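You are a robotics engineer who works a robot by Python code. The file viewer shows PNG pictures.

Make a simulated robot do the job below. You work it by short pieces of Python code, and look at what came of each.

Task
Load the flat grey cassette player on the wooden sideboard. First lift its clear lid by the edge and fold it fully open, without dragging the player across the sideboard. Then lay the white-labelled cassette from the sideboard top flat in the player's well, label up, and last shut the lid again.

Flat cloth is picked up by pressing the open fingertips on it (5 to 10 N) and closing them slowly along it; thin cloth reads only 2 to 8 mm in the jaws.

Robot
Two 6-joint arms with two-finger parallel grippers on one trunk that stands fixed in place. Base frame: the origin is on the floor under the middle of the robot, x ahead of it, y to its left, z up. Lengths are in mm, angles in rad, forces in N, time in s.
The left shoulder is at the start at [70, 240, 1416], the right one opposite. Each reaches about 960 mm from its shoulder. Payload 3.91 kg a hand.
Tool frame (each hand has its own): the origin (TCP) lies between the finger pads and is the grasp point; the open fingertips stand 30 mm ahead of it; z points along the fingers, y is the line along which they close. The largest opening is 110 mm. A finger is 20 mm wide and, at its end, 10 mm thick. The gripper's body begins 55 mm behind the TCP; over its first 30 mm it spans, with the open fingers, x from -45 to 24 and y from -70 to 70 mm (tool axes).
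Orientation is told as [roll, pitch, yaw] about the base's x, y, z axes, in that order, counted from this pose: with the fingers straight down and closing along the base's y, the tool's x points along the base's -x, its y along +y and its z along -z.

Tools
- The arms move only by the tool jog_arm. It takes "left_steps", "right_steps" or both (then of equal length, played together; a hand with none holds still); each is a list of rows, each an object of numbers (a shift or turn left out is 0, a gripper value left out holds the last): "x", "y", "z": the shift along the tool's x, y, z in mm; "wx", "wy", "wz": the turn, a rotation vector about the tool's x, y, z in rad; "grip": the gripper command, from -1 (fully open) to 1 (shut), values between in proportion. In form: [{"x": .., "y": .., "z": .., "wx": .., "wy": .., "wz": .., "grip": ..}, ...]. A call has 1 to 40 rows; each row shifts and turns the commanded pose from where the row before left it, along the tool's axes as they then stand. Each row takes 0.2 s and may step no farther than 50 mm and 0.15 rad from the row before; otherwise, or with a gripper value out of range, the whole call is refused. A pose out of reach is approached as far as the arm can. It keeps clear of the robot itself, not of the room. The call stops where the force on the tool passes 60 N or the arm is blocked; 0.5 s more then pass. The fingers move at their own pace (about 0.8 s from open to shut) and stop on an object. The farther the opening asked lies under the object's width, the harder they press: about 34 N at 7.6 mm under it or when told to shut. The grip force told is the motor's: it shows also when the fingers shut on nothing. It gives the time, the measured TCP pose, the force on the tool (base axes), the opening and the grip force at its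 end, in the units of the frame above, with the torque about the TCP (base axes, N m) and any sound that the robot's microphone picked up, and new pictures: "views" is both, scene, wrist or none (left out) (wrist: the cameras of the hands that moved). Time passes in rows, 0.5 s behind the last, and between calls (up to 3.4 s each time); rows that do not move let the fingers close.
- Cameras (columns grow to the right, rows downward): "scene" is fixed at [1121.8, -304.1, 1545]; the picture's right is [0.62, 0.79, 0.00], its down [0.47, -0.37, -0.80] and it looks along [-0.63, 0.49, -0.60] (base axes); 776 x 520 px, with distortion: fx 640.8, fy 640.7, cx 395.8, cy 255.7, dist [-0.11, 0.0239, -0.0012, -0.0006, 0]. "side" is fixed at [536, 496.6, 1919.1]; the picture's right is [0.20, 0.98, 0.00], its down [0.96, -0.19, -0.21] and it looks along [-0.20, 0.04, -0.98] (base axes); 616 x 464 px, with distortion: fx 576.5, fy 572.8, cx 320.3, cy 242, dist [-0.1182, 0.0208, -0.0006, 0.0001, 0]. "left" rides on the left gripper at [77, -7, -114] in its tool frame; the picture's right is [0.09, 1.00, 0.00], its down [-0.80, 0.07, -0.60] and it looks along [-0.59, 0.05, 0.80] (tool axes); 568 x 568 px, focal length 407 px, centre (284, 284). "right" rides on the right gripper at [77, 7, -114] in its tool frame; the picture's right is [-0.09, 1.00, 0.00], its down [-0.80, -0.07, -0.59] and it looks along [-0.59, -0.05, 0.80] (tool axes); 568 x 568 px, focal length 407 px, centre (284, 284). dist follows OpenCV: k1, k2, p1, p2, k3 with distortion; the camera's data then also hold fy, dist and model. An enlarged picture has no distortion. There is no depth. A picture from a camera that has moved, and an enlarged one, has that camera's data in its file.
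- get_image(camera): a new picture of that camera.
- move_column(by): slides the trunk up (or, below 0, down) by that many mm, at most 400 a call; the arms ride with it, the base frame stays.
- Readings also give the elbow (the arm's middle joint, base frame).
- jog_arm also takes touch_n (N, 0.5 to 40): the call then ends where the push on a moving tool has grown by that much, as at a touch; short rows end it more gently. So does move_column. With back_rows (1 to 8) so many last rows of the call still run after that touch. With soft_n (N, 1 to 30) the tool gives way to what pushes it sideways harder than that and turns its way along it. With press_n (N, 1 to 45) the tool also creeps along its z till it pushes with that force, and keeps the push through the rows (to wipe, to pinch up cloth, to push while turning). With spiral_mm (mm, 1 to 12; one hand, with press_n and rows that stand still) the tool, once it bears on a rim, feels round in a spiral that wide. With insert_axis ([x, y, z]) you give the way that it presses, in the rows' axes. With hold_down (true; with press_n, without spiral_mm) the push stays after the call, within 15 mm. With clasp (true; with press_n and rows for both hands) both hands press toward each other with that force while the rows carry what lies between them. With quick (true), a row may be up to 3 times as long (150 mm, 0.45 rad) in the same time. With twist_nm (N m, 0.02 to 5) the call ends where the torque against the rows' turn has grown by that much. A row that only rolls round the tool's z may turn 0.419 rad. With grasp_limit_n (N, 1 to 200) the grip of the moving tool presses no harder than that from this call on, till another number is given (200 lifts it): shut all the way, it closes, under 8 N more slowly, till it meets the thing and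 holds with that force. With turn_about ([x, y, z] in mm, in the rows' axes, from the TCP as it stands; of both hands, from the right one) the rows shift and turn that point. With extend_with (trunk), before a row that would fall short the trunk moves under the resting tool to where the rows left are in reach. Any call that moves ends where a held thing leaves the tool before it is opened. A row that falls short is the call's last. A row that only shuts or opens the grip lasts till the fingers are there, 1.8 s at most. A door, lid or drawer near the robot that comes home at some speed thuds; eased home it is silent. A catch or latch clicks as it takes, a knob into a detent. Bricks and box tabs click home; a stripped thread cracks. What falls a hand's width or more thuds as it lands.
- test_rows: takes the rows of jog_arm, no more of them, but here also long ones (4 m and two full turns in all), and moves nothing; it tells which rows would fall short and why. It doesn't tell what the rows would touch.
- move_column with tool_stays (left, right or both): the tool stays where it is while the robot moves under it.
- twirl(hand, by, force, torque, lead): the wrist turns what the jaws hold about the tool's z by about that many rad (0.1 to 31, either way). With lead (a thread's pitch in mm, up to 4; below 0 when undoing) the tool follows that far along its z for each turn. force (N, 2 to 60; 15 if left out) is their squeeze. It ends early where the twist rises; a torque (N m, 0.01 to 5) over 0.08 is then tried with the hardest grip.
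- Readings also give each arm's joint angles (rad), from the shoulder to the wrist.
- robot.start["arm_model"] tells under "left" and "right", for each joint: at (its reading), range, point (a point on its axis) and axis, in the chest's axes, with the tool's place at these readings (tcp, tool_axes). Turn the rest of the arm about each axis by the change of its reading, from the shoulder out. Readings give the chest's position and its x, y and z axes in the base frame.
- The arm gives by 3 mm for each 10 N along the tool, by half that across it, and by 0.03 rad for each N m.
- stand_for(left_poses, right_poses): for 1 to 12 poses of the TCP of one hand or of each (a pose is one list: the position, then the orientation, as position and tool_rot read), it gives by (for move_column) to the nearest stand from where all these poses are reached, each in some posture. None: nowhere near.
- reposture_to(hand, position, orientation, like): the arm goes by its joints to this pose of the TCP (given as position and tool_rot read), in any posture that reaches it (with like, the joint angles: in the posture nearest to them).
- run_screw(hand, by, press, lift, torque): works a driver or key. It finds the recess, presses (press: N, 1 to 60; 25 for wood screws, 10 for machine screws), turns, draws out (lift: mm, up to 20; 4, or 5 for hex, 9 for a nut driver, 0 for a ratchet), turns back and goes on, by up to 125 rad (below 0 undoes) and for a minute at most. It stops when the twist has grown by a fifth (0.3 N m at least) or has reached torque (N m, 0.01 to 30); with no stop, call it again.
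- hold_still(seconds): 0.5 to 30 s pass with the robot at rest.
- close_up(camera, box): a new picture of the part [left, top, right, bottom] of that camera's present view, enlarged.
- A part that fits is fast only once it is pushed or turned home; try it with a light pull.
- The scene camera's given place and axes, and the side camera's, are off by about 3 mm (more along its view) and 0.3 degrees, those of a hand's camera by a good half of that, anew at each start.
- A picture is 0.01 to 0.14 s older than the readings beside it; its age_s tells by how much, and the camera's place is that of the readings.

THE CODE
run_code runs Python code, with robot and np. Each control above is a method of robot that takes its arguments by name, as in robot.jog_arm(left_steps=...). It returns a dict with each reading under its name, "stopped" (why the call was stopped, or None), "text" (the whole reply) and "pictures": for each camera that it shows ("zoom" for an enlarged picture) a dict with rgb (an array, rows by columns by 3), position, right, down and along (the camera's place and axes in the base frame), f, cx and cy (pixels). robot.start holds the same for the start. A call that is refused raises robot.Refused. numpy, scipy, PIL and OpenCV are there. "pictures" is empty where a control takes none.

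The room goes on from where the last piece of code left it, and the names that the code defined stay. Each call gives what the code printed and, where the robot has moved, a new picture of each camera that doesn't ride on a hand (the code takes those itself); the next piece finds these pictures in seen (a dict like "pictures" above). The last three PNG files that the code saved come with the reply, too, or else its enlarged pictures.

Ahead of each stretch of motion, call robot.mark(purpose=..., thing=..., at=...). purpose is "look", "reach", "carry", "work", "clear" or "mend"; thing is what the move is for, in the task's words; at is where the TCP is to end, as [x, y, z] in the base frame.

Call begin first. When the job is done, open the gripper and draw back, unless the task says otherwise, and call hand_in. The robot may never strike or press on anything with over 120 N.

Request:
begin()

```text
The code runs in /workdir/runs/start0.
time: 0.0
left_position: [308.1, 449.8, 972.6]
left_tool_rot: [-0.001, 0.003, 0.0]
left_contact_force: [-0.8, -0.3, -0.5]
left_torque: [0.0, 0.02, 0.02]
left_gripper_width: 109.9
left_gripper_force: 0.1
left_joint angles: [-0.55, 1.161, 0.0, 2.157, 0.939, -1.319, 0.55]
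left_elbow: [4.8, 619.9, 1265.4]
right_position: [725.7, -239.3, 1102.6]
right_tool_rot: [-0.004, 0.0, -0.001]
right_contact_force: [-0.1, 0.0, -0.8]
right_torque: [0.02, 0.01, -0.03]
right_gripper_width: 109.8
right_gripper_force: 0.0
right_joint angles: [0.84, 0.0, 0.0, 1.178, 0.0, -2.016, 0.0]
right_elbow: [390.7, -239.2, 1158.7]
trunk travel left (down, up): [-911.0, 29.0]
chest position: [3.9, 1.4, 1414.6]
chest axes: [[1.0, 0.0, -0.0026], [0.0, 1.0, -0.0013], [0.0026, 0.0013, 1.0]]
at 0 s; pictures: scene, side
```

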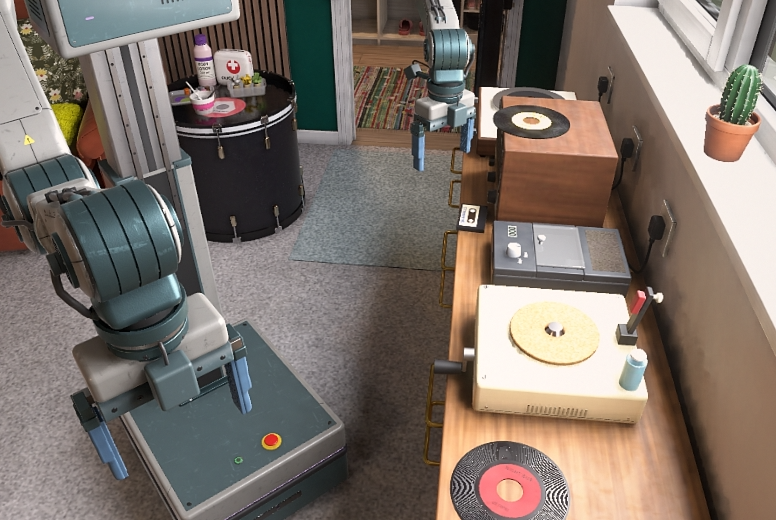

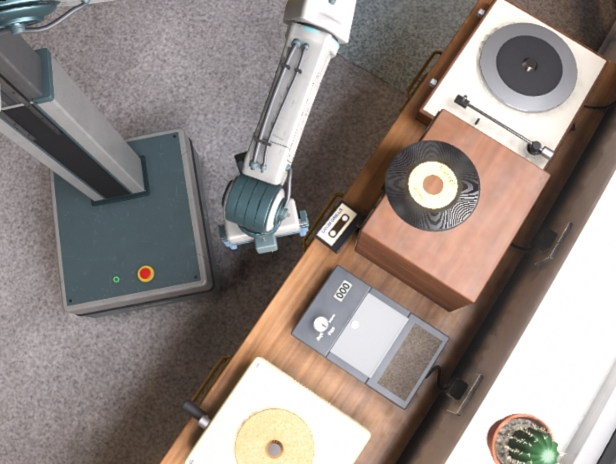

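```python
import cv2, json
from PIL import Image
print(robot.start.keys())
print(robot.start['arm_model'])
for k,v in robot.start['pictures'].items():
    print(k,{a:b for a,b in v.items() if a!='rgb'})
def save(p,n): Image.fromarray(p['rgb']).save(n)
z1=robot.close_up(camera='side',box=[280,255,460,415])
z2=robot.close_up(camera='scene',box=[480,195,640,305])
z3=robot.close_up(camera='side',box=[300,190,380,270])
for i,z in enumerate([z1,z2,z3]):
    p=z['pictures']['zoom']; print({a:b for a,b in p.items() if a!='rgb'},p['rgb'].shape); save(p,f'z{i}.png')
```

```text
dict_keys(['stopped', 'text', 'time', 'left_position', 'left_tool_rot', 'left_contact_force', 'left_torque', 'left_gripper_width', 'left_gripper_force', 'left_joint angles', 'left_elbow', 'right_position', 'right_tool_rot', 'right_contact_force', 'right_torque', 'right_gripper_width', 'right_gripper_force', 'right_joint angles', 'right_elbow', 'trunk travel left (down, up)', 'chest position', 'chest axes', 'pictures', 'arm_model'])
{'left': {'at': [-0.5496, 1.16047, 0.0, 2.15653, 0.93811, -1.31999, 0.55065], 'range': [[-1.15192, 2.96706], [-0.40143, 2.56563], [0.0, 0.0], [0.03491, 2.51327], [-2.86234, 2.86234], [-2.00713, 2.00713], [-3.00197, 3.00197]], 'point': [[66.4, 163.9, 1.1], [66.4, 238.1, 1.2], [40.9, 351.0, -40.6], [-1.6, 614.3, -148.4], [99.6, 571.3, -188.1], [301.9, 447.2, -248.3], [302.1, 447.3, -303.3]], 'axis': [[0.0, -1.0, -0.0013], [0.8541, 0.0007, -0.5201], [0.0, 0.0, 0.0], [-0.477, -0.3978, -0.7837], [-0.8264, 0.5066, 0.2458], [-0.5234, -0.8521, -0.0034], [-0.0039, -0.0015, 1.0]], 'slides': [False, False, False, False, False, False, False], 'tcp': [302.6, 447.5, -438.3], 'tool_axes': [[-1.0, 0.0002, -0.0039], [0.0002, 1.0, 0.0015], [0.0039, 0.0015, -1.0]]}, 'right': {'at': [0.8395, 0.0007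, 0.0, 1.17845, 0.00087, -2.01516, 0.0], 'range': [[-1.15192, 2.96706], [-0.40143, 2.56563], [0.0, 0.0], [0.03491, 2.51327], [-2.86234, 2.86234], [-2.00713, 2.00713], [-3.00197, 3.00197]], 'point': [[66.4, -167.7, 0.6], [66.4, -241.9, 0.5], [158.1, -241.8, -81.4], [385.6, -241.8, -257.6], [498.0, -241.9, -225.5], [718.5, -242.1, -119.1], [718.8, -242.0, -174.1]], 'axis': [[0.0, -1.0, -0.0013], [-0.6659, 0.001, -0.746], [0.0, 0.0, 0.0], [-0.0006, -1.0, -0.0008], [0.9006, -0.0009, 0.4347], [-0.0002, -1.0, -0.0015], [0.0053, 0.0015, -1.0]], 'slides': [False, False, False, False, False, False, False], 'tcp': [719.5, -241.8, -309.1], 'tool_axes': [[-1.0, 0.0002, -0.0053], [0.0002, 1.0, 0.0015], [0.0053, 0.0015, -1.0]]}}
scene {'position': array([1121.8, -304.1, 1545. ]), 'right': array([0.6186, 0.7857, 0.    ]), 'down': array([ 0.4729, -0.3723, -0.7985]), 'along': array([-0.6274,  0.494 , -0.6019]), 'f': 640.8, 'cx': 395.8, 'cy': 255.7, 'fy': 640.7, 'dist': array([-0.11  ,  0.0239, -0.0012, -0.0006,  0.    ]), 'model': 'radial', 'age_s': 0.028}
right {'position': array([ 647.5, -232.4, 1216. ]), 'right': array([ 0.0886,  0.9961, -0.0022]), 'down': array([ 0.8007, -0.0699,  0.595 ]), 'along': array([ 0.5925, -0.0544, -0.8036]), 'f': 407.4, 'cx': 284.0, 'cy': 284.0, 'age_s': 0.029}
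left {'position': array([ 230.5,  442.1, 1088.1]), 'right': array([-0.0891,  0.996 , -0.0015]), 'down': array([0.8012, 0.0726, 0.594 ]), 'along': array([ 0.5916,  0.0517, -0.8046]), 'f': 407.4, 'cx': 284.0, 'cy': 284.0, 'age_s': 0.019}
side {'position': array([ 536. ,  496.6, 1919.1]), 'right': array([0.1959, 0.9806, 0.    ]), 'down': array([ 0.9597, -0.1917, -0.2054]), 'along': array([-0.2014,  0.0402, -0.9787]), 'f': 576.5, 'cx': 320.3, 'cy': 242.0, 'fy': 572.8, 'dist': array([-1.182e-01,  2.080e-02, -6.000e-04,  1.000e-04,  0.000e+00]), 'model': 'radial', 'age_s': 0.047}
{'position': array([ 536. ,  496.6, 1919.1]), 'right': array([0.1959, 0.9806, 0.    ]), 'down': array([ 0.9597, -0.1917, -0.2054]), 'along': array([-0.2014,  0.0402, -0.9787]), 'f': 1620.5, 'cx': 165.2, 'cy': -36.9, 'age_s': 0.047} (462, 616, 3)
{'position': array([1121.8, -304.1, 1545. ]), 'right': array([0.6186, 0.7857, 0.    ]), 'down': array([ 0.4729, -0.3723, -0.7985]), 'along': array([-0.6274,  0.494 , -0.6019]), 'f': 2972.8, 'cx': -384.4, 'cy': 285.9, 'age_s': 0.028} (519, 776, 3)
{'position': array([ 536. ,  496.6, 1919.1]), 'right': array([0.1959, 0.9806, 0.    ]), 'down': array([ 0.9597, -0.1917, -0.2054]), 'along': array([-0.2014,  0.0402, -0.9787]), 'f': 3302.3, 'cx': 194.7, 'cy': 300.2, 'age_s': 0.047} (462, 616, 3)
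at 0 s; pictures: z0.png, z1.png, z2.png
```

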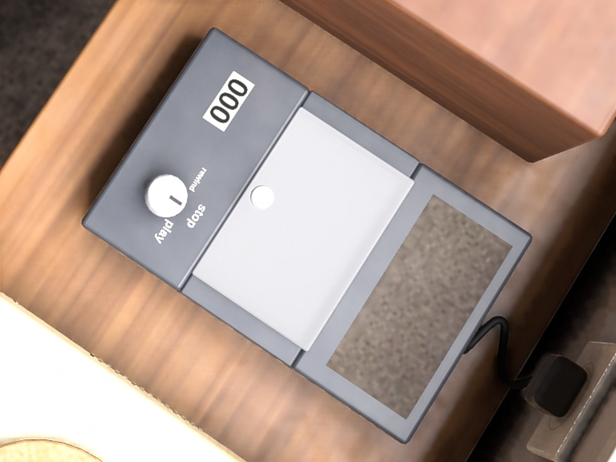

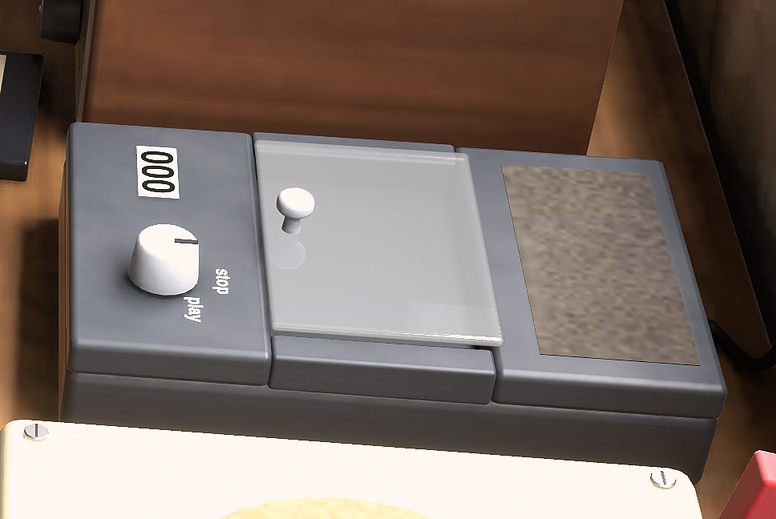

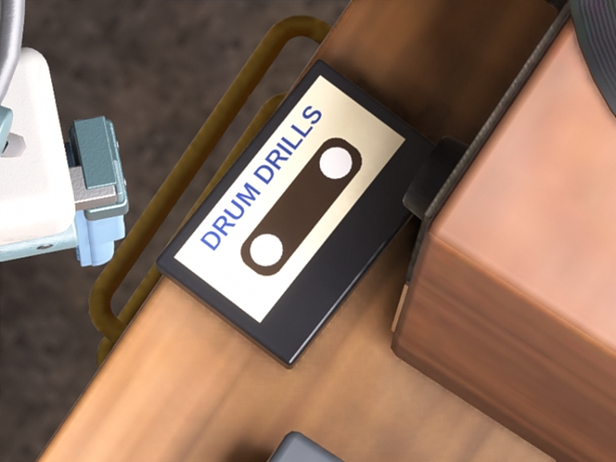

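```python
Z={}
def zoom(cam,box,name):
    p=robot.close_up(camera=cam,box=box)['pictures']['zoom']; Z[name]=p; save(p,name+'.png'); return p
Z['z0']=z1['pictures']['zoom'];Z['z1']=z2['pictures']['zoom'];Z['z2']=z3['pictures']['zoom']
zoom('scene',[435,180,525,250],'a0')
zoom('scene',[520,215,600,280],'a1')
p=robot.get_image(camera='left')['pictures']['left']; Z['l0']=p; save(p,'l0.png')
```

```text
at 0 s; pictures: a0.png, a1.png, l0.png
```

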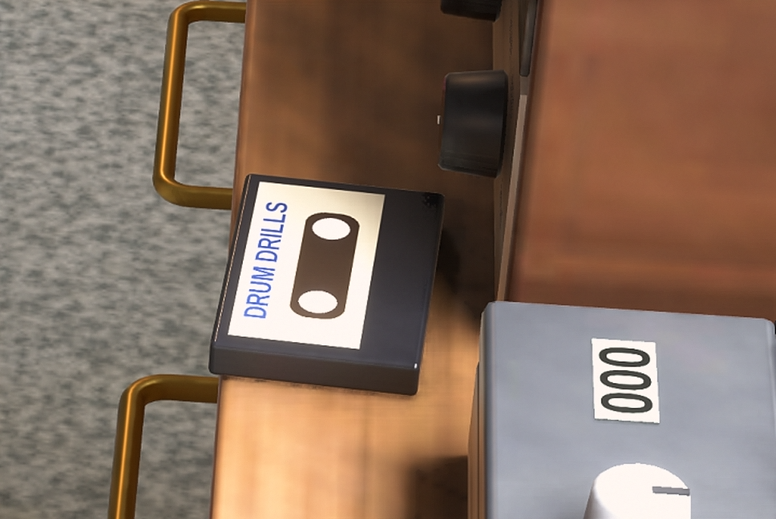

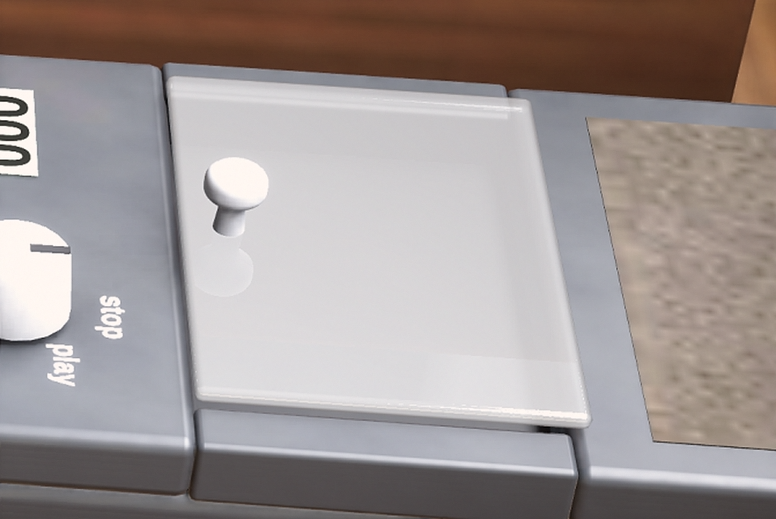

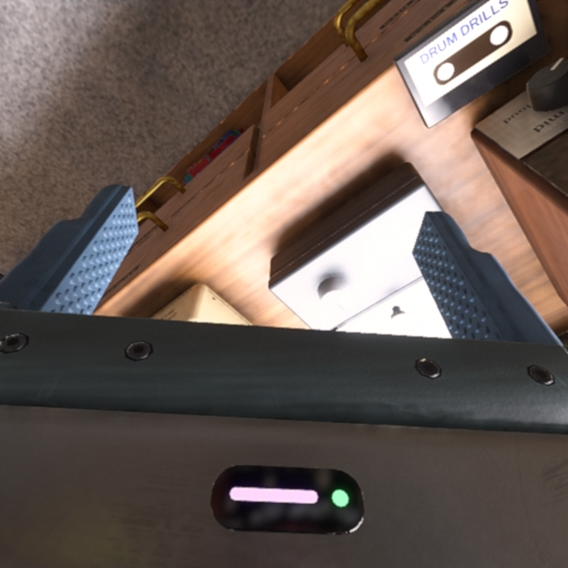

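```python
np.set_printoptions(precision=2,suppress=True)
def ray(p,uv):
    u,v=uv
    x=(u-p['cx'])/p['f']; y=(v-p['cy'])/p.get('fy',p['f'])
    if 'dist' in p and p['dist'] is not None:
        K=np.array([[p['f'],0,p['cx']],[0,p.get('fy',p['f']),p['cy']],[0,0,1]])
        x,y=cv2.undistortPoints(np.array([[[u,v]]],float),K,np.array(p['dist']))[0,0]
    d=x*np.array(p['right'])+y*np.array(p['down'])+np.array(p['along'])
    return np.array(p['position'],float),d/np.linalg.norm(d)
def tri(*obs):
    A=np.zeros((3,3));b=np.zeros(3);rs=[]
    for n,uv in obs:
        o,d=ray(Z[n] if isinstance(n,str) else n,uv); M=np.eye(3)-np.outer(d,d);A+=M;b+=M@o;rs.append((o,M))
    X=np.linalg.solve(A,b)
    return X,[round(float(np.linalg.norm(M@(X-o))),1) for o,M in rs]
def onz(n,uv,z):
    o,d=ray(Z[n] if isinstance(n,str) else n,uv); return o+d*(z-o[2])/d[2]
def proj(p,X):
    if isinstance(p,str): p=Z[p]
    d=np.array(X,float)-p['position']; x=d@p['right']/(d@p['along']); y=d@p['down']/(d@p['along'])
    if 'dist' in p:
        k1,k2,p1,p2,k3=p['dist']; r=x*x+y*y; s=1+k1*r+k2*r*r+k3*r**3
        x,y=x*s+2*p1*x*y+p2*(r+2*x*x), y*s+p1*(r+2*y*y)+2*p2*x*y
    return np.array([p['cx']+p['f']*x,p['cy']+p.get('fy',p['f'])*y])
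pts={'pFF':((213,27),(70,124)),'pFN':((81,224),(69,347)),'pBN':((405,443),(726,394)),'pBF':((533,237),(662,161)),
'lFF':((302,106),(256,141)),'lFN':((192,274),(273,331)),'lHN':((307,351),(502,342)),'lHF':((414,180),(467,154)),'knob':((262,196),(295,200)),'dial':((166,195),(168,245))}
P={}
for k,(a,b) in pts.items():
    P[k],e=tri(('z0',a),('z1',b)); print(k,P[k],e)
cp={'cFF':((320,60),(247,175)),'cFN':((157,264),(210,346)),'cBN':((290,366),(419,368)),'cBF':((446,158),(444,193)),
 'h1':((336,162),(331,228)),'h2':((267,249),(318,302)),'labFF':((321,75),(260,182)),'labFN':((174,257),(229,335)),'labBN':((260,322),(359,349)),'labBF':((405,139),(384,195))}
for k,(a,b) in cp.items():
    P[k],e=tri(('z2',a),('a0',b)); print(k,P[k],e)
```

```text
pFF [353.6  567.97 777.25] [0.2, 0.2]
pFN [471.42 449.5  776.41] [0.2, 0.2]
pBN [659.44 638.25 776.38] [0.6, 0.6]
pBF [542.21 756.08 778.41] [0.3, 0.3]
lFF [421.97 617.58 783.4 ] [0.2, 0.2]
lFN [520.59 518.74 781.74] [0.3, 0.3]
lHN [586.39 585.19 784.16] [0.2, 0.2]
lHF [488.3  683.28 784.18] [0.8, 0.8]
knob [478.85 575.82 800.55] [0.3, 0.3]
dial [465.15 511.57 797.67] [0.4, 0.4]
cFF [211.89 608.81 735.02] [0.0, 0.0]
cFN [276.11 534.17 735.01] [0.2, 0.2]
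cBN [323.64 574.75 735.55] [0.4, 0.4]
cBF [259.49 647.42 737.21] [1.4, 1.4]
h1 [251.98 606.78 736.25] [0.4, 0.4]
h2 [279.19 575.27 735.79] [0.4, 0.4]
labFF [218.13 608.13 735.86] [0.3, 0.3]
labFN [275.63 541.28 736.02] [0.6, 0.6]
labBN [305.51 567.27 735.88] [0.4, 0.4]
labBF [248.28 633.57 736.03] [0.3, 0.3]
at 0 s; pictures: none, as the robot has not moved
```

```python
zoom('scene',[440,70,660,240],'b0')
zoom('side',[320,100,580,320],'b1')
zoom('scene',[370,20,520,180],'b2')
```

```text
at 0 s; pictures: b0.png, b1.png, b2.png
```

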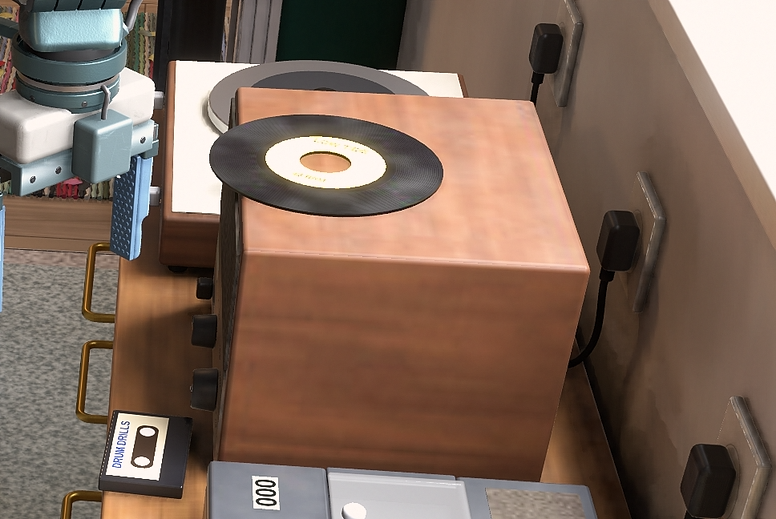

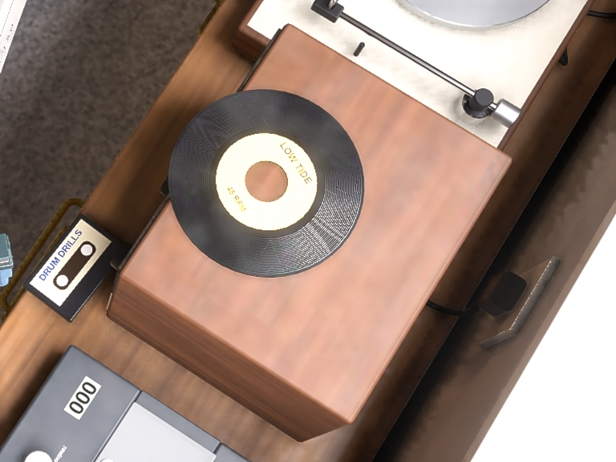

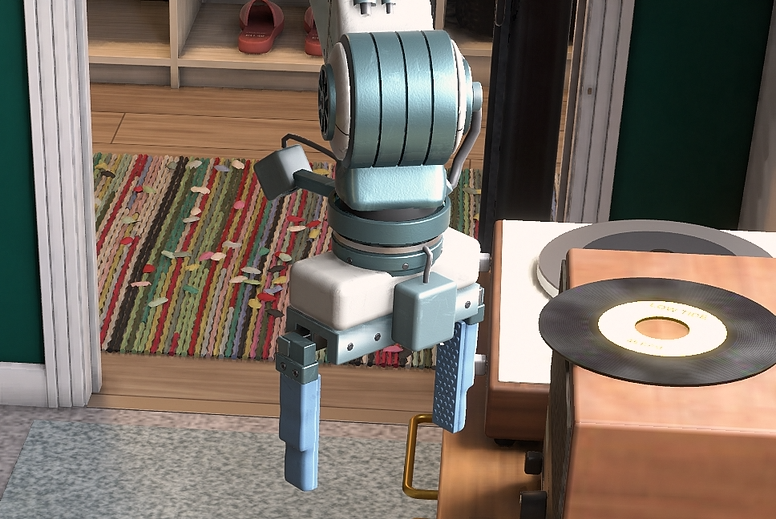

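```python
a=np.radians(45.1); U=np.array([np.cos(a),np.sin(a),0]); V=np.array([-np.sin(a),np.cos(a),0]); W=np.array([0,0,1.])
B=np.array([U,V,W])
def uv(X): return B@np.array(X,float)
def xyz(q): return B.T@np.array(q,float)
for k in P: print(k,uv(P[k]))
for k,(p,q) in {'radFN':((243,252),(122,274)),'radBN':((590,268),(351,422)),'radBF':((533,101),(512,158)),'radFF':((239,88),(289,24)),'rec':((325,162),(266,181))}.items():
    X,e=tri(('b0',p),('b1',q)); print(k,uv(X),e)
print('radio foot',uv(onz('z2',(392,351),723)),uv(onz('b1',(301,441),723)))
print('radio knob', [ (uv(x),e) for x,e in [tri(('a0',(441,120)),('z2',(425,170)))]])
print('edge',uv(onz('z2',(40,460),723)),uv(onz('z2',(350,0),723)),uv(onz('a0',(213,500),723)),uv(onz('a0',(246,10),723)))
print('cass bottom', uv(onz('a0',(416,394),723)),uv(onz('a0',(209,372),723)))
print('plug',[ (uv(x),e) for x,e in [tri(('b0',(643,173)),('b1',(556,258)))]])
print('tips',[ (x,e) for x,e in [tri(('b2',(448,428)),('z2',(95,245)))]])
r=robot.start
print(uv(r['left_position']),uv([70,240,1416]),uv([70,-240,1416]),uv(r['right_position']))
Z['scene0']=robot.start['pictures']['scene'];Z['side0']=robot.start['pictures']['side']
print('cactus',[ (uv(x),e) for x,e in [tri(('scene0',(749,68)),('side0',(548,457)))]])
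print('white box',[ (uv(x),e) for x,e in [tri(('scene0',(480,286)),('side0',(258,357))),tri(('scene0',(626,295)),('side0',(371,434)))]])
for z in (950,1000,1050,1100): print(z,uv(onz('scene0',(700,150),z)),uv(onz('scene0',(609,8),z)),uv(onz('side0',(520,320),z)))
zoom('scene',[532,229,552,249],'c0')
zoom('scene',[565,255,600,282],'c1')
zoom('left',[370,280,430,340],'c2')
```

```text
pFF [651.92 150.44 777.25]
pFN [651.16 -16.63 776.41]
pBN [917.58 -16.58 776.38]
pBF [918.3  149.63 778.41]
lFF [735.31 137.03 783.4 ]
lFN [734.91  -2.59 781.74]
lHN [828.43  -2.29 784.16]
lHF [828.67 136.43 784.18]
knob [745.88  67.27 800.55]
dial [690.7   31.62 797.67]
cFF [580.81 279.65 735.02]
cFN [573.28 181.48 735.01]
cBN [635.57 176.45 735.55]
cBF [641.76 273.19 737.21]
h1 [607.67 249.82 736.25]
h2 [604.56 208.31 735.79]
labFF [584.73 274.75 735.86]
labFN [577.97 186.83 736.02]
labBN [617.47 184.02 735.88]
labBF [624.03 271.35 736.03]
radFN [663.42 205.55 918.62] [0.8, 0.8]
radBN [898.09 203.69 921.82] [0.7, 0.7]
radBF [898.33 487.33 922.17] [0.8, 0.8]
radFF [664.51 487.95 921.37] [0.1, 0.1]
rec [725.61 346.01 925.21] [0.3, 0.3]
radio foot [662.38 204.23 723.  ] [898.08 205.27 723.  ]
radio knob [(array([639.18, 256.07, 774.18]), [0.1, 0.1])]
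edge [577.07  98.71 723.  ] [575.92 308.7  723.  ] [577.2  119.08 723.  ] [576.78 404.16 723.  ]
cass bottom [636.1  180.69 723.  ] [573.27 185.11 723.  ]
plug [(array([984.98, 445.25, 883.82]), [1.3, 1.3])]
tips [(array([312.12, 509.63, 945.64]), [1.2, 1.2])]
[536.09  99.26 972.6 ] [ 219.41  119.83 1416.  ] [-120.59 -218.99 1416.  ] [ 342.75 -682.96 1102.6 ]
cactus [(array([1031.59,   26.31, 1189.58]), [0.7, 0.7])]
white box [(array([625.13, -88.77, 790.07]), [0.1, 0.1]), (array([888.4 , -90.82, 795.18]), [3.0, 3.0])]
950 [1061.41  203.59  950.  ] [1034.94 1228.82  950.  ] [975.21 214.33 950.  ]
1000 [1020.66  101.67 1000.  ] [ 996.41 1040.74 1000.  ] [ 962.57  201.77 1000.  ]
1050 [ 979.9    -0.25 1050.  ] [ 957.88  852.67 1050.  ] [ 949.92  189.21 1050.  ]
1100 [ 939.15 -102.17 1100.  ] [ 919.35  664.59 1100.  ] [ 937.27  176.65 1100.  ]
at 0 s; pictures: c0.png, c1.png, c2.png
```

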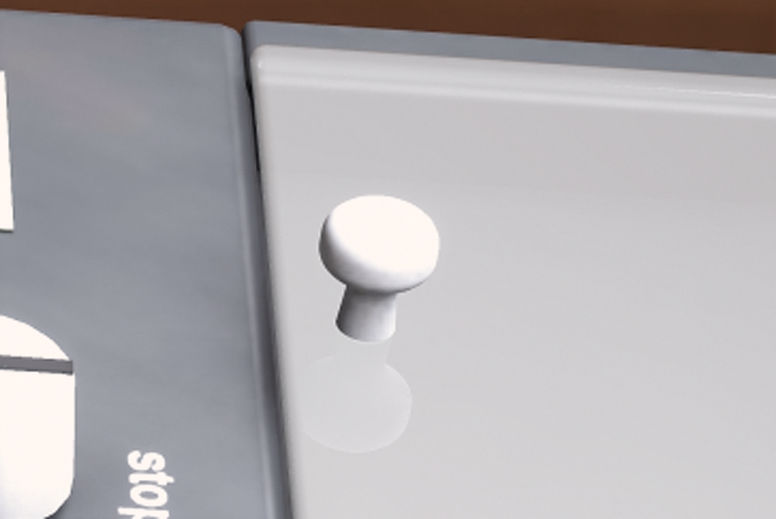

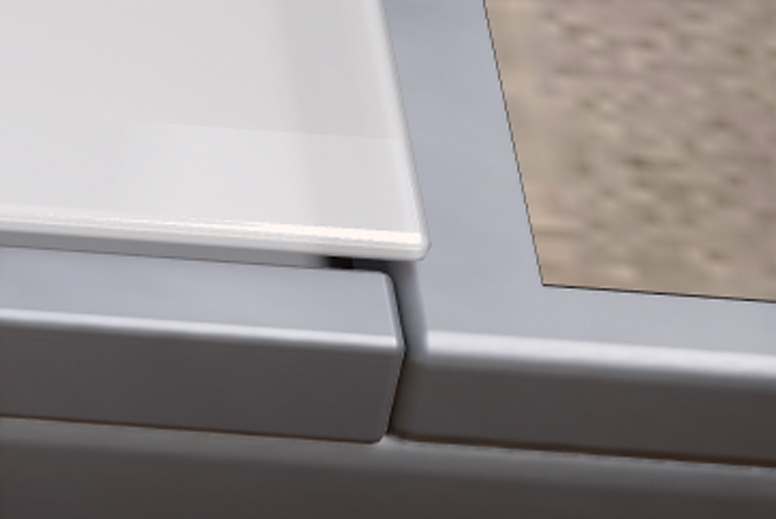

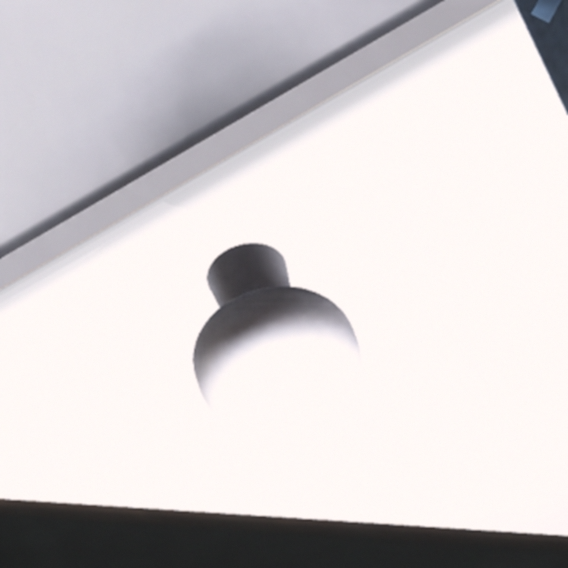

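```python
zoom('side',[335,305,375,345],'c3')
for n in ['c0','c1','c2','c3']: print(n,Z[n]['f'])
X,e=tri(('c0',(380,243)),('c2',(276,362)),('z0',(262,196))); print('head',uv(X),e, 120/Z['c0']['f']*((X-Z['c0']['position'])@Z['c0']['along']),166/Z['c2']['f']*((X-Z['c2']['position'])@Z['c2']['along']))
X,e=tri(('c0',(380,243)),('c2',(276,362))); print('head',uv(X),e)
X,e=tri(('c0',(366,322)),('c2',(248,277))); print('stem',uv(X),e)
for z in (776,778,780,782): print(z,uv(onz('c1',(340,262),z)),uv(onz('c1',(428,245),z)),uv(onz('c1',(424,260),z)),uv(onz('c1',(405,352),z)))
zoom('left',[380,0,560,140],'c4')
zoom('left',[255,150,455,345],'c5')
```

```text
c0 9358.9
c1 9358.9
c2 3856.7
c3 6546.4
head [745.24  68.   796.22] [2.6, 2.7, 0.5] 16.532729044899067 16.70512374111999
head [744.98  68.22 796.3 ] [2.6, 2.6]
stem [744.94  68.27 782.96] [2.5, 2.5]
776 [820.03   3.65 776.  ] [832.09   8.75 776.  ] [831.17   5.39 776.  ] [826.35 -14.84 776.  ]
778 [819.4    1.01 778.  ] [831.42   6.1  778.  ] [830.51   2.75 778.  ] [825.7  -17.43 778.  ]
780 [818.76  -1.62 780.  ] [830.76   3.45 780.  ] [829.84   0.11 780.  ] [825.05 -20.02 780.  ]
782 [818.13  -4.25 782.  ] [830.09   0.81 782.  ] [829.18  -2.53 782.  ] [824.4 -22.6 782. ]
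at 0 s; pictures: c3.png, c4.png, c5.png
```

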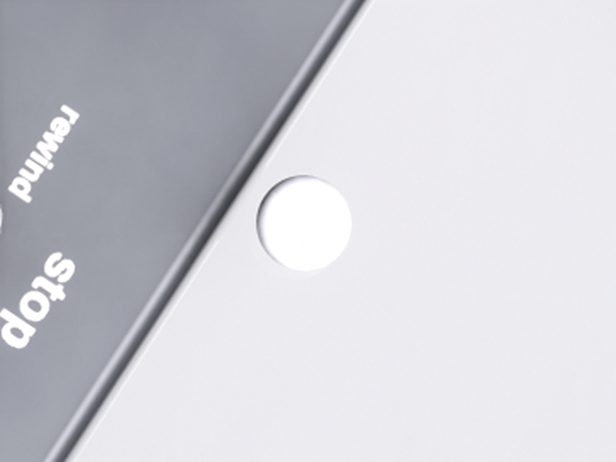

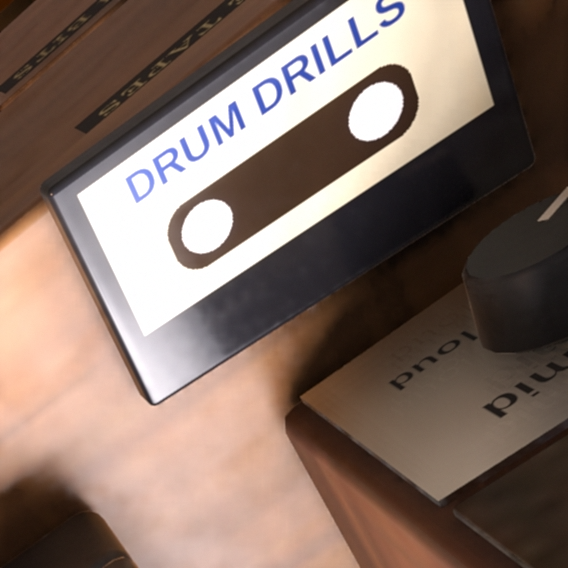

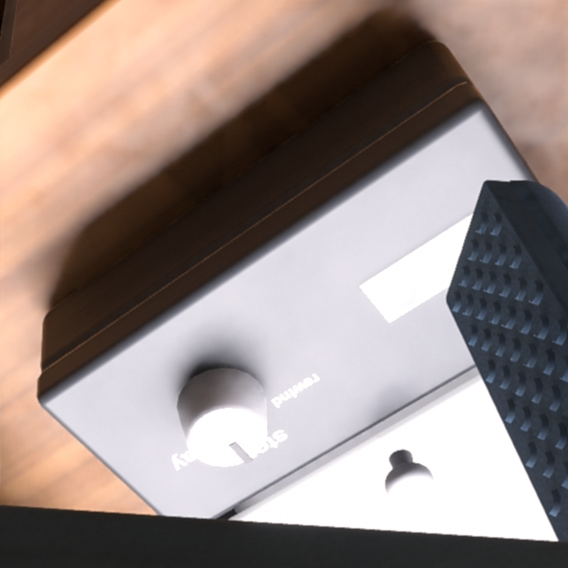

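```python
from scipy.spatial.transform import Rotation as Rot, Slerp
R0=np.diag([-1.,1,-1])
def Rof(rpy): return Rot.from_euler('xyz',rpy).as_matrix()@R0
def rpyof(R): return Rot.from_matrix(R@R0).as_euler('xyz')
last=robot.start
def pose(r=None):
    r=r or last
    return np.array(r['left_position'],float),Rof(r['left_tool_rot'])
p,R=pose()
for x in (10,-10):
    for y in (-55,55): print(x,y,proj('l0',p+R@np.array([x,y,30])))
zoom('left',[90,170,170,250],'f0');zoom('left',[390,195,470,275],'f1')
for n,y in (('f0',-55),('f1',55)):
    print(n,[proj(n,p+R@np.array([x,y,30])) for x in (10,-10)])
zoom('scene',[560,0,776,400],'s0')
```

```text
10 -55 [144.4 189.8]
10 55 [427.93 213.33]
-10 -55 [150.01 235.67]
-10 55 [413.78 256.04]
f0 [array([386.27, 140.57]), array([426.07, 466.29])]
f1 [array([269.31, 130.11]), array([168.85, 433.38])]
at 0 s; pictures: f0.png, f1.png, s0.png
```

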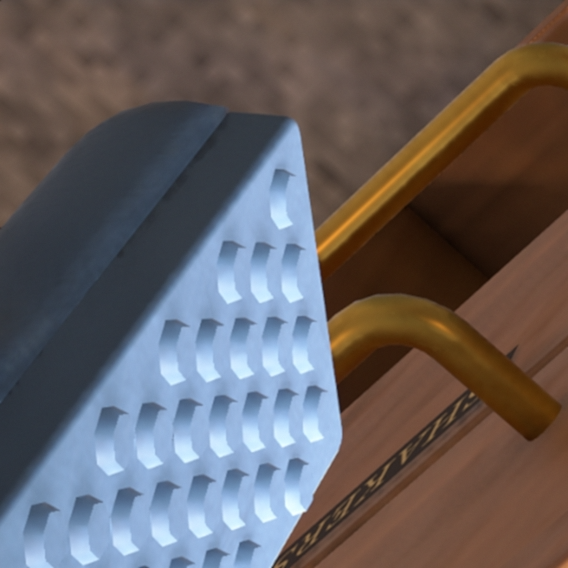

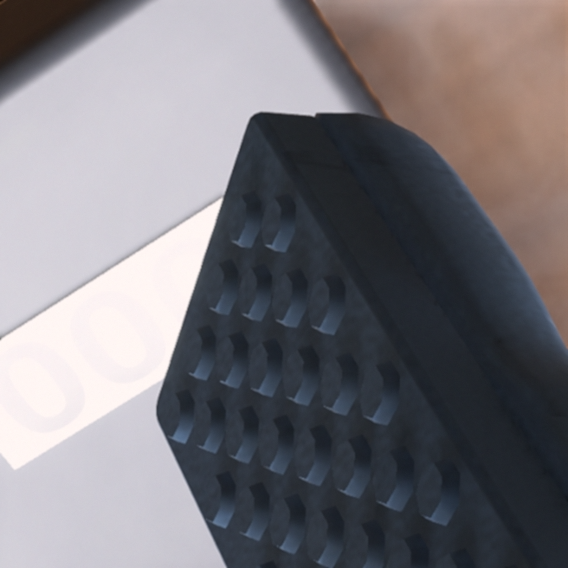

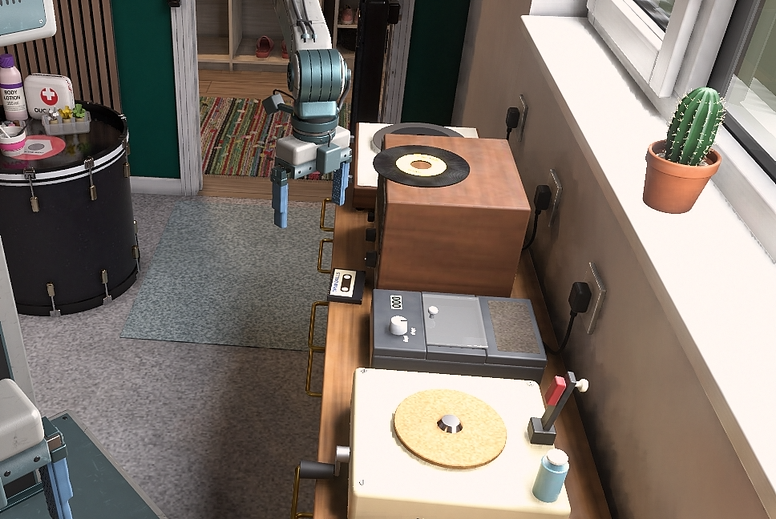

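```python
from scipy.optimize import least_squares
CAM={}; TP={}
for n in Z:
    pos=Z[n]['position']
    CAM[n]='scene' if abs(pos[0]-1121.8)<1 else 'side' if abs(pos[2]-1919.1)<1 else 'left'
    TP[n]=pose()
def zoom(cam,box,name,sv=True):
    r=robot.close_up(camera=cam,box=[int(b) for b in box]); p=r['pictures']['zoom']; Z[name]=p; CAM[name]=cam; TP[name]=pose()
    if sv: save(p,name+'.png')
    return p
def snap(cam,name,sv=True):
    p=robot.get_image(camera=cam)['pictures'][cam]; Z[name]=p; CAM[name]=cam; TP[name]=pose()
    if sv: save(p,name+'.png')
    return p
ERR={c:np.zeros(6) for c in ('scene','side','left')}
def cc(n,E=None):
    E=E or ERR; p=dict(Z[n]); e=E[CAM[n]]
    A=np.array([p['right'],p['down'],p['along']]).T
    u_,_,vt=np.linalg.svd(A); A=u_@vt
    p['position']=np.array(p['position'])+A@e[:3]; A=A@Rot.from_rotvec(e[3:]).as_matrix()
    p['right'],p['down'],p['along']=A.T
    return p
OBS={}
for k,(a_,b_) in pts.items():
    if k not in('knob','dial'): OBS[k]=[('z0',a_,1.0),('z1',b_,1.0)]
for k,(a_,b_) in cp.items():
    if k[0]!='c': OBS[k]=[('z2',a_,.4),('a0',b_,.4)]
OBS['h1'].append(('c4',(376,111),.3));OBS['h2'].append(('c4',(207,226),.3));OBS['labFN'].append(('c4',(77,197),.3));OBS['labBN'].append(('c4',(145,336),.3));OBS['labBF'].append(('c4',(494,105),.3))
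OBS['head']=[('c0',(380,243),.3),('c2',(276,362),.5),('c3',(304,223),.3)]
OBS['stem']=[('c0',(366,322),.4),('c2',(248,277),.4)]
OBS['pFF'].append(('c5',(480,100),1.));OBS['pFN'].append(('c5',(41,402),1.))
FIX=[('f0',(297,117),(10,-1),.3),('f0',(343,440),(-10,-1),.3),('f1',(254,111),(10,1),.3),('f1',(155,412),(-10,1),.3)]
KN=[]  # known tool points seen in fixed cameras: (picture, uv, tool xyz, sigma)
def bundle():
    global ERR,PT
    keys=list(OBS); X0=np.array([tri(*[(n,q) for n,q,s in OBS[k]])[0] for k in keys])
    sig=np.array([3,3,5,.0052,.0052,.0052]*2+[1.7,1.7,2.5,.003,.003,.003])*0.8
    def f(x):
        E={'scene':x[:6]*sig[:6],'side':x[6:12]*sig[6:12],'left':x[12:18]*sig[12:]}
        C={}
        def res(n,q,X,s):
            if n not in C: C[n]=cc(n,E)
            c=C[n]; return (proj(c,X)-np.array(q))*((X-c['position'])@c['along'])/c['f']/s
        out=[x[:18],[x[18]/2,x[19]/.7]]
        for k,X in zip(keys,x[20:].reshape(-1,3)+X0):
            for n,q,s in OBS[k]: out.append(res(n,q,X,s))
        for n,q,(fx,sy),s in FIX:
            p,R=TP[n]; out.append(res(n,q,p+R@np.array([fx,np.sign(sy)*((55 if abs(sy)==1 else abs(sy))+1.7+x[18]),30+x[19]]),s))
        for n,q,t,s in KN:
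            p,R=TP[n]; out.append(res(n,q,p+R@np.array(t),s))
        return np.concatenate(out)
    s=least_squares(f,np.zeros(20+X0.size),loss='soft_l1'); x=s.x
    ERR={'scene':x[:6]*sig[:6],'side':x[6:12]*sig[6:12],'left':x[12:18]*sig[12:]}
    PT={k:X for k,X in zip(keys,x[20:].reshape(-1,3)+X0)}
    print('cost',s.cost,len(s.fun),'fing',x[18:20])
    for c in ERR: print(c,ERR[c][:3],np.degrees(ERR[c][3:]))
    for k in PT: print(k,uv(PT[k]))
bundle()
def T(*obs):
    X,e=tri(*[(cc(n),q) for n,q in obs]); return uv(X),e
def OZ(n,q,z): return uv(onz(cc(n),q,z))
for z in (1020,1040,1060,1080): print(z,OZ('s0',(522,17),z),OZ('s0',(775,425),z),'low',OZ('s0',(775,470),z),OZ('b1',(463,461),z),OZ('b1',(615,218),z))
def Rt(t,yaw=0):
    t=np.radians(t); z=np.sin(t)*U-np.cos(t)*W; y=V; R=np.array([np.cross(y,z),y,z]).T
    return Rot.from_euler('z',np.radians(yaw)).as_matrix()@R
def P6(q,R): return [float(v) for v in list(xyz(q))+list(rpyof(R))]
poses=[P6([735,67,818],Rt(30)),P6([870,67,875],Rt(0)),P6([895,67,860],Rt(0)),P6([600,228,756],Rt(10,-4)),P6([775,67,790],Rt(10)),P6([600,228,900],Rt(10,-4))]
print(robot.stand_for(left_poses=poses)['text'])
```

```text
cost 5.014904358619571 108 fing [0.37 0.17]
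scene [-0.02  0.03  0.09] [ 0.01 -0.11  0.03]
side [-0.18 -0.57 -0.25] [ 0.1   0.   -0.06]
left [ 2.68  1.07 -0.18] [-0.05  0.02  0.04]
pFF [649.97 153.14 775.47]
pFN [649.93 -14.31 775.05]
pBN [916.28 -14.05 774.16]
pBF [916.85 152.56 776.17]
lFF [733.47 139.72 781.43]
lFN [733.21  -0.24 779.78]
lHN [826.92   0.15 782.09]
lHF [827.04 139.21 782.09]
h1 [605.29 252.8  734.16]
h2 [602.2  211.06 733.75]
labFF [582.33 277.75 733.87]
labFN [575.66 189.52 734.12]
labBN [615.24 186.79 733.87]
labBF [621.82 274.49 734.08]
head [744.51  69.36 797.4 ]
stem [744.4   69.35 784.05]
1020 [ 978.62  980.86 1020.  ] [1006.92 -405.28 1020.  ] low [ 983.3  -466.47 1020.  ] [ 966.17  204.74 1020.  ] [ 972.57  440.7  1020.  ]
1040 [ 963.29  905.03 1040.  ] [ 990.52 -428.29 1040.  ] low [ 967.79 -487.15 1040.  ] [ 960.91  199.55 1040.  ] [ 967.17  430.26 1040.  ]
1060 [ 947.97  829.21 1060.  ] [ 974.12 -451.3  1060.  ] low [ 952.29 -507.83 1060.  ] [ 955.65  194.36 1060.  ] [ 961.76  419.82 1060.  ]
1080 [ 932.65  753.38 1080.  ] [ 957.71 -474.31 1080.  ] low [ 936.79 -528.51 1080.  ] [ 950.4   189.16 1080.  ] [ 956.36  409.38 1080.  ]
by: None
at 0 s; pictures: scene, side
```

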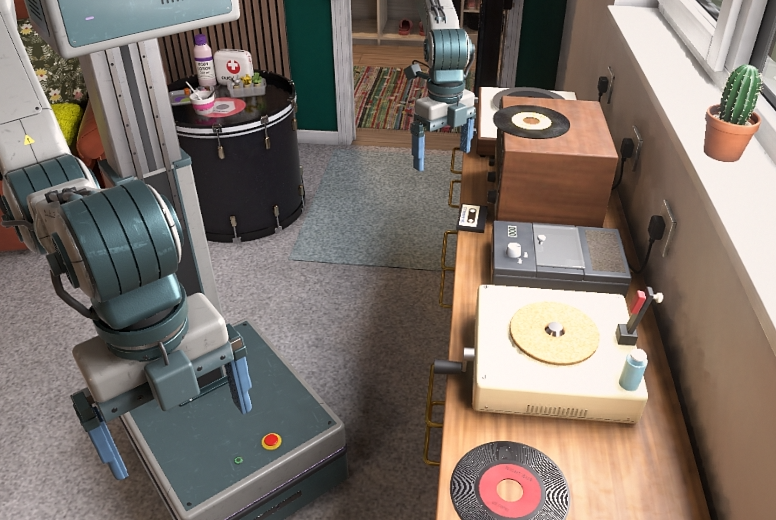

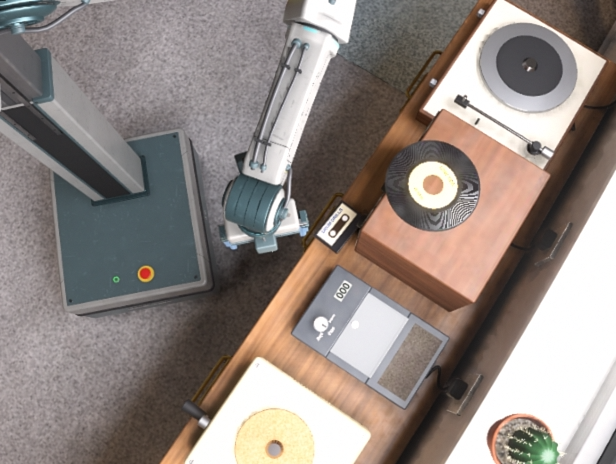

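```python
for q in poses: print(np.array(q),robot.stand_for(left_poses=[q])['text'])
AM=robot.start['arm_model']['left']
CH=np.array(robot.start['chest position']); CA=np.array(robot.start['chest axes']).T
def fk(q,dz=0,full=False):
    R=np.eye(3);t=np.zeros(3);J=[]
    for i in range(7):
        ax=np.array(AM['axis'][i]);pt=np.array(AM['point'][i]); J.append(CH+[0,0,dz]+CA@(R@pt+t))
        if np.linalg.norm(ax)<.5: continue
        Ri=Rot.from_rotvec(ax/np.linalg.norm(ax)*(q[i]-AM['at'][i])).as_matrix()
        t=R@(pt-Ri@pt)+t;R=R@Ri
    p=CH+[0,0,dz]+CA@(R@np.array(AM['tcp'])+t); Rr=CA@R@np.array(AM['tool_axes']).T
    return (p,Rr,J) if full else (p,Rr)
idx=[0,1,3,4,5,6]; rg=np.array(AM['range'])
def ik(p,R,dz=0,q0=None):
    q0=np.array(AM['at'] if q0 is None else q0,float)
    def f(x):
        q=np.zeros(7);q[idx]=x;pp,RR=fk(q,dz); return np.r_[pp-p,300*Rot.from_matrix(RR@R.T).as_rotvec()]
    s=least_squares(f,np.clip(q0[idx],rg[idx,0]+1e-3,rg[idx,1]-1e-3),bounds=(rg[idx,0],rg[idx,1]));q=np.zeros(7);q[idx]=s.x
    return q,np.linalg.norm(s.fun)
for dz in (0,-100,-200):
    print(dz); q=None
    for ps in poses:
        q,e=ik(np.array(ps[:3]),Rof(ps[3:]),dz,q); print(uv(ps[:3]),q,round(e,1),'elbow',uv(fk(q,dz,True)[2][3]))
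```

```text
[471.36 567.92 818.     0.    -0.52   0.79] by: 0.0
[566.65 663.55 875.     0.     0.     0.79] by: -300.0
[584.3  681.26 860.     0.     0.     0.79] by: -300.0
[262.02 585.94 756.    -0.    -0.17   0.72] by: 0.0
[499.59 596.26 790.     0.    -0.17   0.79] by: -200.0
[262.02 585.94 900.    -0.    -0.17   0.72] by: -800.0
0
[735.  67. 818.] [-0.1   0.58  0.    1.44  0.19 -0.99  0.87] 0.0 elbow [ 369.1   287.43 1072.1 ]
[870.  67. 875.] [ 0.57  0.65  0.    0.67  0.54 -1.38  0.28] 0.0 elbow [ 531.22  155.5  1150.92]
[895.  67. 860.] [ 0.83  0.61  0.    0.21  0.43 -1.18  0.13] 0.0 elbow [ 570.97  101.28 1204.33]
[600. 228. 756.] [-0.51  0.78  0.    1.48  0.68 -0.86  0.72] 0.0 elbow [ 334.31  411.24 1150.66]
[775.  67. 790.] [ 0.17  0.59  0.    1.07  0.51 -1.17  0.54] 0.0 elbow [ 435.19  224.4  1082.37]
[600. 228. 900.] [-1.1   1.57  0.    1.87  0.71 -0.53  1.6 ] 2.0 elbow [ 516.14  402.25 1397.53]
-100
[735.  67. 818.] [-0.15  0.75  0.    1.7   0.32 -1.2   0.97] 0.0 elbow [ 400.18  334.14 1015.94]
[870.  67. 875.] [ 0.52  0.74  0.    0.98  0.63 -1.62  0.4 ] 0.0 elbow [ 533.42  196.19 1062.48]
[895.  67. 860.] [ 0.63  0.71  0.    0.78  0.55 -1.55  0.31] 0.0 elbow [ 549.1   165.47 1075.29]
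[600. 228. 756.] [-0.76  1.12  0.    1.77  0.78 -0.82  1.07] 0.0 elbow [ 405.54  456.27 1172.99]
[775.  67. 790.] [ 0.11  0.72  0.    1.36  0.61 -1.38  0.66] 0.0 elbow [ 448.13  273.06 1011.18]
[600. 228. 900.] [-0.9   1.57  0.    1.97  0.87 -0.85  1.49] 77.7 elbow [ 518.54  399.84 1299.72]
-200
[735.  67. 818.] [-0.16  0.98  0.    1.9   0.5  -1.34  1.11] 0.0 elbow [448.15 372.24 986.95]
[870.  67. 875.] [ 0.56  0.82  0.    1.14  0.69 -1.82  0.47] 0.0 elbow [549.45 214.33 990.65]
[895.  67. 860.] [ 0.65  0.78  0.    0.99  0.61 -1.77  0.38] 0.0 elbow [559.65 188.03 996.36]
[600. 228. 756.] [-1.    1.57  0.    1.92  0.8  -0.69  1.54] 46.4 elbow [ 517.36  401.03 1198.52]
[775.  67. 790.] [-1.15  2.26  0.    1.57  1.86 -0.32  1.15] 2.8 elbow [ 617.27  168.92 1302.87]
[600. 228. 900.] [-0.58  1.57  0.    2.09  1.08 -1.27  1.41] 132.6 elbow [ 521.55  396.83 1204.42]
at 0 s; pictures: scene, side
```

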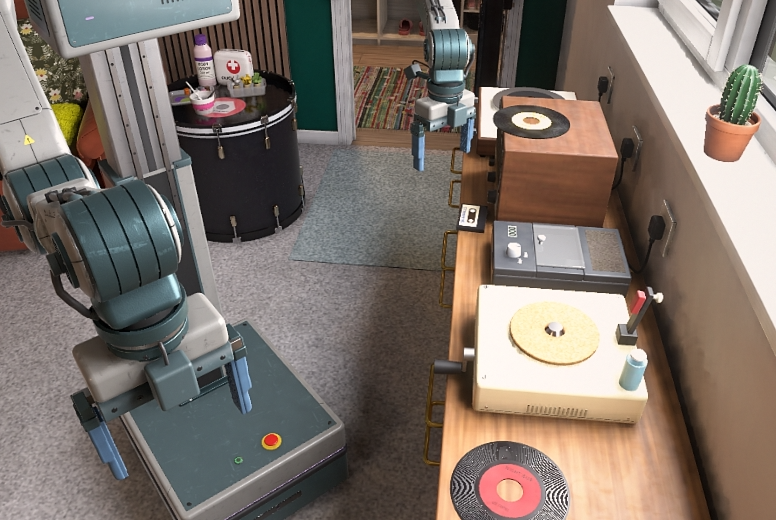

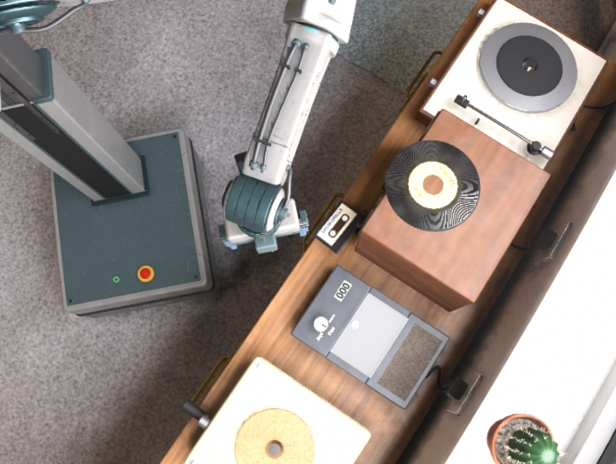

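```python
def rows_of(path,start=None):
    p,R=start or pose(); out=[]
    for e in path:
        q,S=e[0],e[1]; d=R.T@(q-p); w=Rot.from_matrix(R.T@S).as_rotvec()
        row=dict(x=float(d[0]),y=float(d[1]),z=float(d[2]),wx=float(w[0]),wy=float(w[1]),wz=float(w[2]))
        if len(e)>2 and e[2] is not None: row['grip']=float(np.clip(e[2],-1,1))
        out.append(row); p,R=q,S
    return out
def G(w): return 1-2*w/110.
def ease(s): return 0.25*s+0.75*(3*s*s-2*s**3)
def bez(ctrl,s):
    c=[np.array(x,float) for x in ctrl]
    while len(c)>1: c=[a*(1-s)+b*s for a,b in zip(c,c[1:])]
    return c[0]
def slerp(Ra,Rb,s): return Ra@Rot.from_rotvec(s*Rot.from_matrix(Ra.T@Rb).as_rotvec()).as_matrix()
def curve(ctrl,Ra,Rb,n,g0=None,g1=None,ez=ease,rs=lambda s:s):
    out=[]
    for i in range(1,n+1):
        s=ez(i/n); out.append((bez(ctrl,s),slerp(Ra,Rb,rs(s)),None if g1 is None else g0+(g1-g0)*min(1,i/n*1.5)))
    return out
def show(r):
    p,R=pose(r); z=B@R[:,2]; y=B@R[:,1]
    print('t',r['time'],'stop',r['stopped'],'UVZ',uv(p),'tilt %.2f side %.2f yaw %.2f'%(np.degrees(np.arctan2(z[0],-z[2])),np.degrees(np.arcsin(y[2])),np.degrees(np.arctan2(-y[0],y[1]))),'F',uv(r['left_contact_force']),'T',uv(r['left_torque']),'w',r['left_gripper_width'],r['left_gripper_force'],'q',r['left_joint angles'],r['trunk travel left (down, up)'])
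    ex=[l for l in r['text'].split('\n') if not l.startswith(('left_','right_','time','chest','trunk'))]
    if ex: print(ex)
def go(path,start=None,**kw):
    global last,CMD
    last=robot.jog_arm(left_steps=rows_of(path,start),**kw); show(last)
    CMD=(path[-1][0],path[-1][1]) if not last['stopped'] else pose()
    return last
def check(path,pr=4):
    q=np.array(last['left_joint angles']); dz=last['chest position'][2]-CH[2]
    for i,e in enumerate(path):
        q,er=ik(e[0],e[1],dz,q)
        if i%pr==pr-1 or er>.5 or i==len(path)-1:
            J=fk(q,dz,True)[2]; print(i,uv(e[0]),q,round(er,1),'wrist',uv(J[5]),'elbow',uv(J[3]))
K0=np.array([744.5,69.4,796.8]); H=np.array([826.,69.4,780.5]); KT=np.array([3.,0,23.5])
def knob(th,K0=None,H_=None):
    K0=globals()['K0'] if K0 is None else K0; H_=H if H_ is None else H_
    d=K0-H_; t=np.radians(th); return H_+np.array([d[0]*np.cos(t)+d[2]*np.sin(t),d[1],-d[0]*np.sin(t)+d[2]*np.cos(t)])
def kpose(th,t,back=0): R=Rt(t); return xyz(knob(th))-R@(KT+[0,0,back]),R
p0,Rs=pose(); pg,Rg=kpose(0,25,35)
app=curve([p0,xyz([640,80,935]),pg-Rg[:,2]*45,pg],Rs,Rg,12,-1,G(36),rs=lambda s:s**1.3)
arc=[kpose(th,25-27*th/115) for th in np.linspace(0,115,12)]
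check(app+arc,2)
print(robot.test_rows(left_steps=rows_of(app+arc))['text'])
```

```text
1 [565.25  93.89 961.48] [-0.44  1.06  0.    2.06  0.91 -1.38  0.47] 0.0 wrist [ 561.96   95.11 1151.45] elbow [ 424.3   420.04 1225.51]
3 [613.24  85.26 940.16] [-0.33  0.95  0.    1.92  0.83 -1.4   0.44] 0.0 wrist [ 598.48   90.09 1129.52] elbow [ 414.44  395.56 1182.73]
5 [661.13  77.11 913.04] [-0.23  0.84  0.    1.78  0.7  -1.35  0.49] 0.0 wrist [ 628.23   84.96 1100.01] elbow [ 406.44  365.6  1145.47]
7 [696.44  71.81 885.45] [-0.17  0.76  0.    1.66  0.55 -1.26  0.62] 0.0 wrist [ 642.85   79.23 1067.58] elbow [ 397.4   338.61 1117.51]
9 [715.69  69.7  863.04] [-0.13  0.69  0.    1.59  0.41 -1.18  0.77] 0.0 wrist [ 644.64   73.25 1039.22] elbow [ 387.34  318.84 1098.37]
11 [722.5   69.4  851.09] [-0.12  0.65  0.    1.55  0.32 -1.13  0.87] 0.0 wrist [ 642.23   69.38 1023.3 ] elbow [ 380.67  308.76 1088.86]
13 [742.57  69.4  834.17] [-0.05  0.63  0.    1.43  0.36 -1.12  0.79] 0.0 wrist [ 669.75   69.38 1009.67] elbow [ 393.18  288.41 1084.14]
15 [760.63  69.4  860.14] [ 0.01  0.68  0.    1.41  0.48 -1.22  0.73] 0.0 wrist [ 703.1    69.38 1041.22] elbow [ 419.3   284.64 1097.24]
17 [786.77  69.4  878.52] [ 0.11  0.71  0.    1.32  0.57 -1.31  0.65] 0.0 wrist [ 744.95   69.38 1063.86] elbow [ 446.91  267.58 1107.56]
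19 [817.8   69.4  886.92] [ 0.25  0.7   0.    1.15  0.61 -1.38  0.53] 0.0 wrist [ 791.99   69.39 1075.16] elbow [ 475.41  236.88 1116.83]
21 [849.88  69.4  884.25] [ 0.43  0.67  0.    0.91  0.59 -1.41  0.39] 0.0 wrist [ 840.28   69.39 1074.01] elbow [ 506.71  193.53 1131.77]
23 [879.03  69.4  870.86] [ 0.68  0.64  0.    0.49  0.51 -1.35  0.21] 0.0 wrist [ 885.71   69.39 1060.74] elbow [ 548.21  133.77 1170.11]
every row is in reach
at 0 s; pictures: scene, side
```

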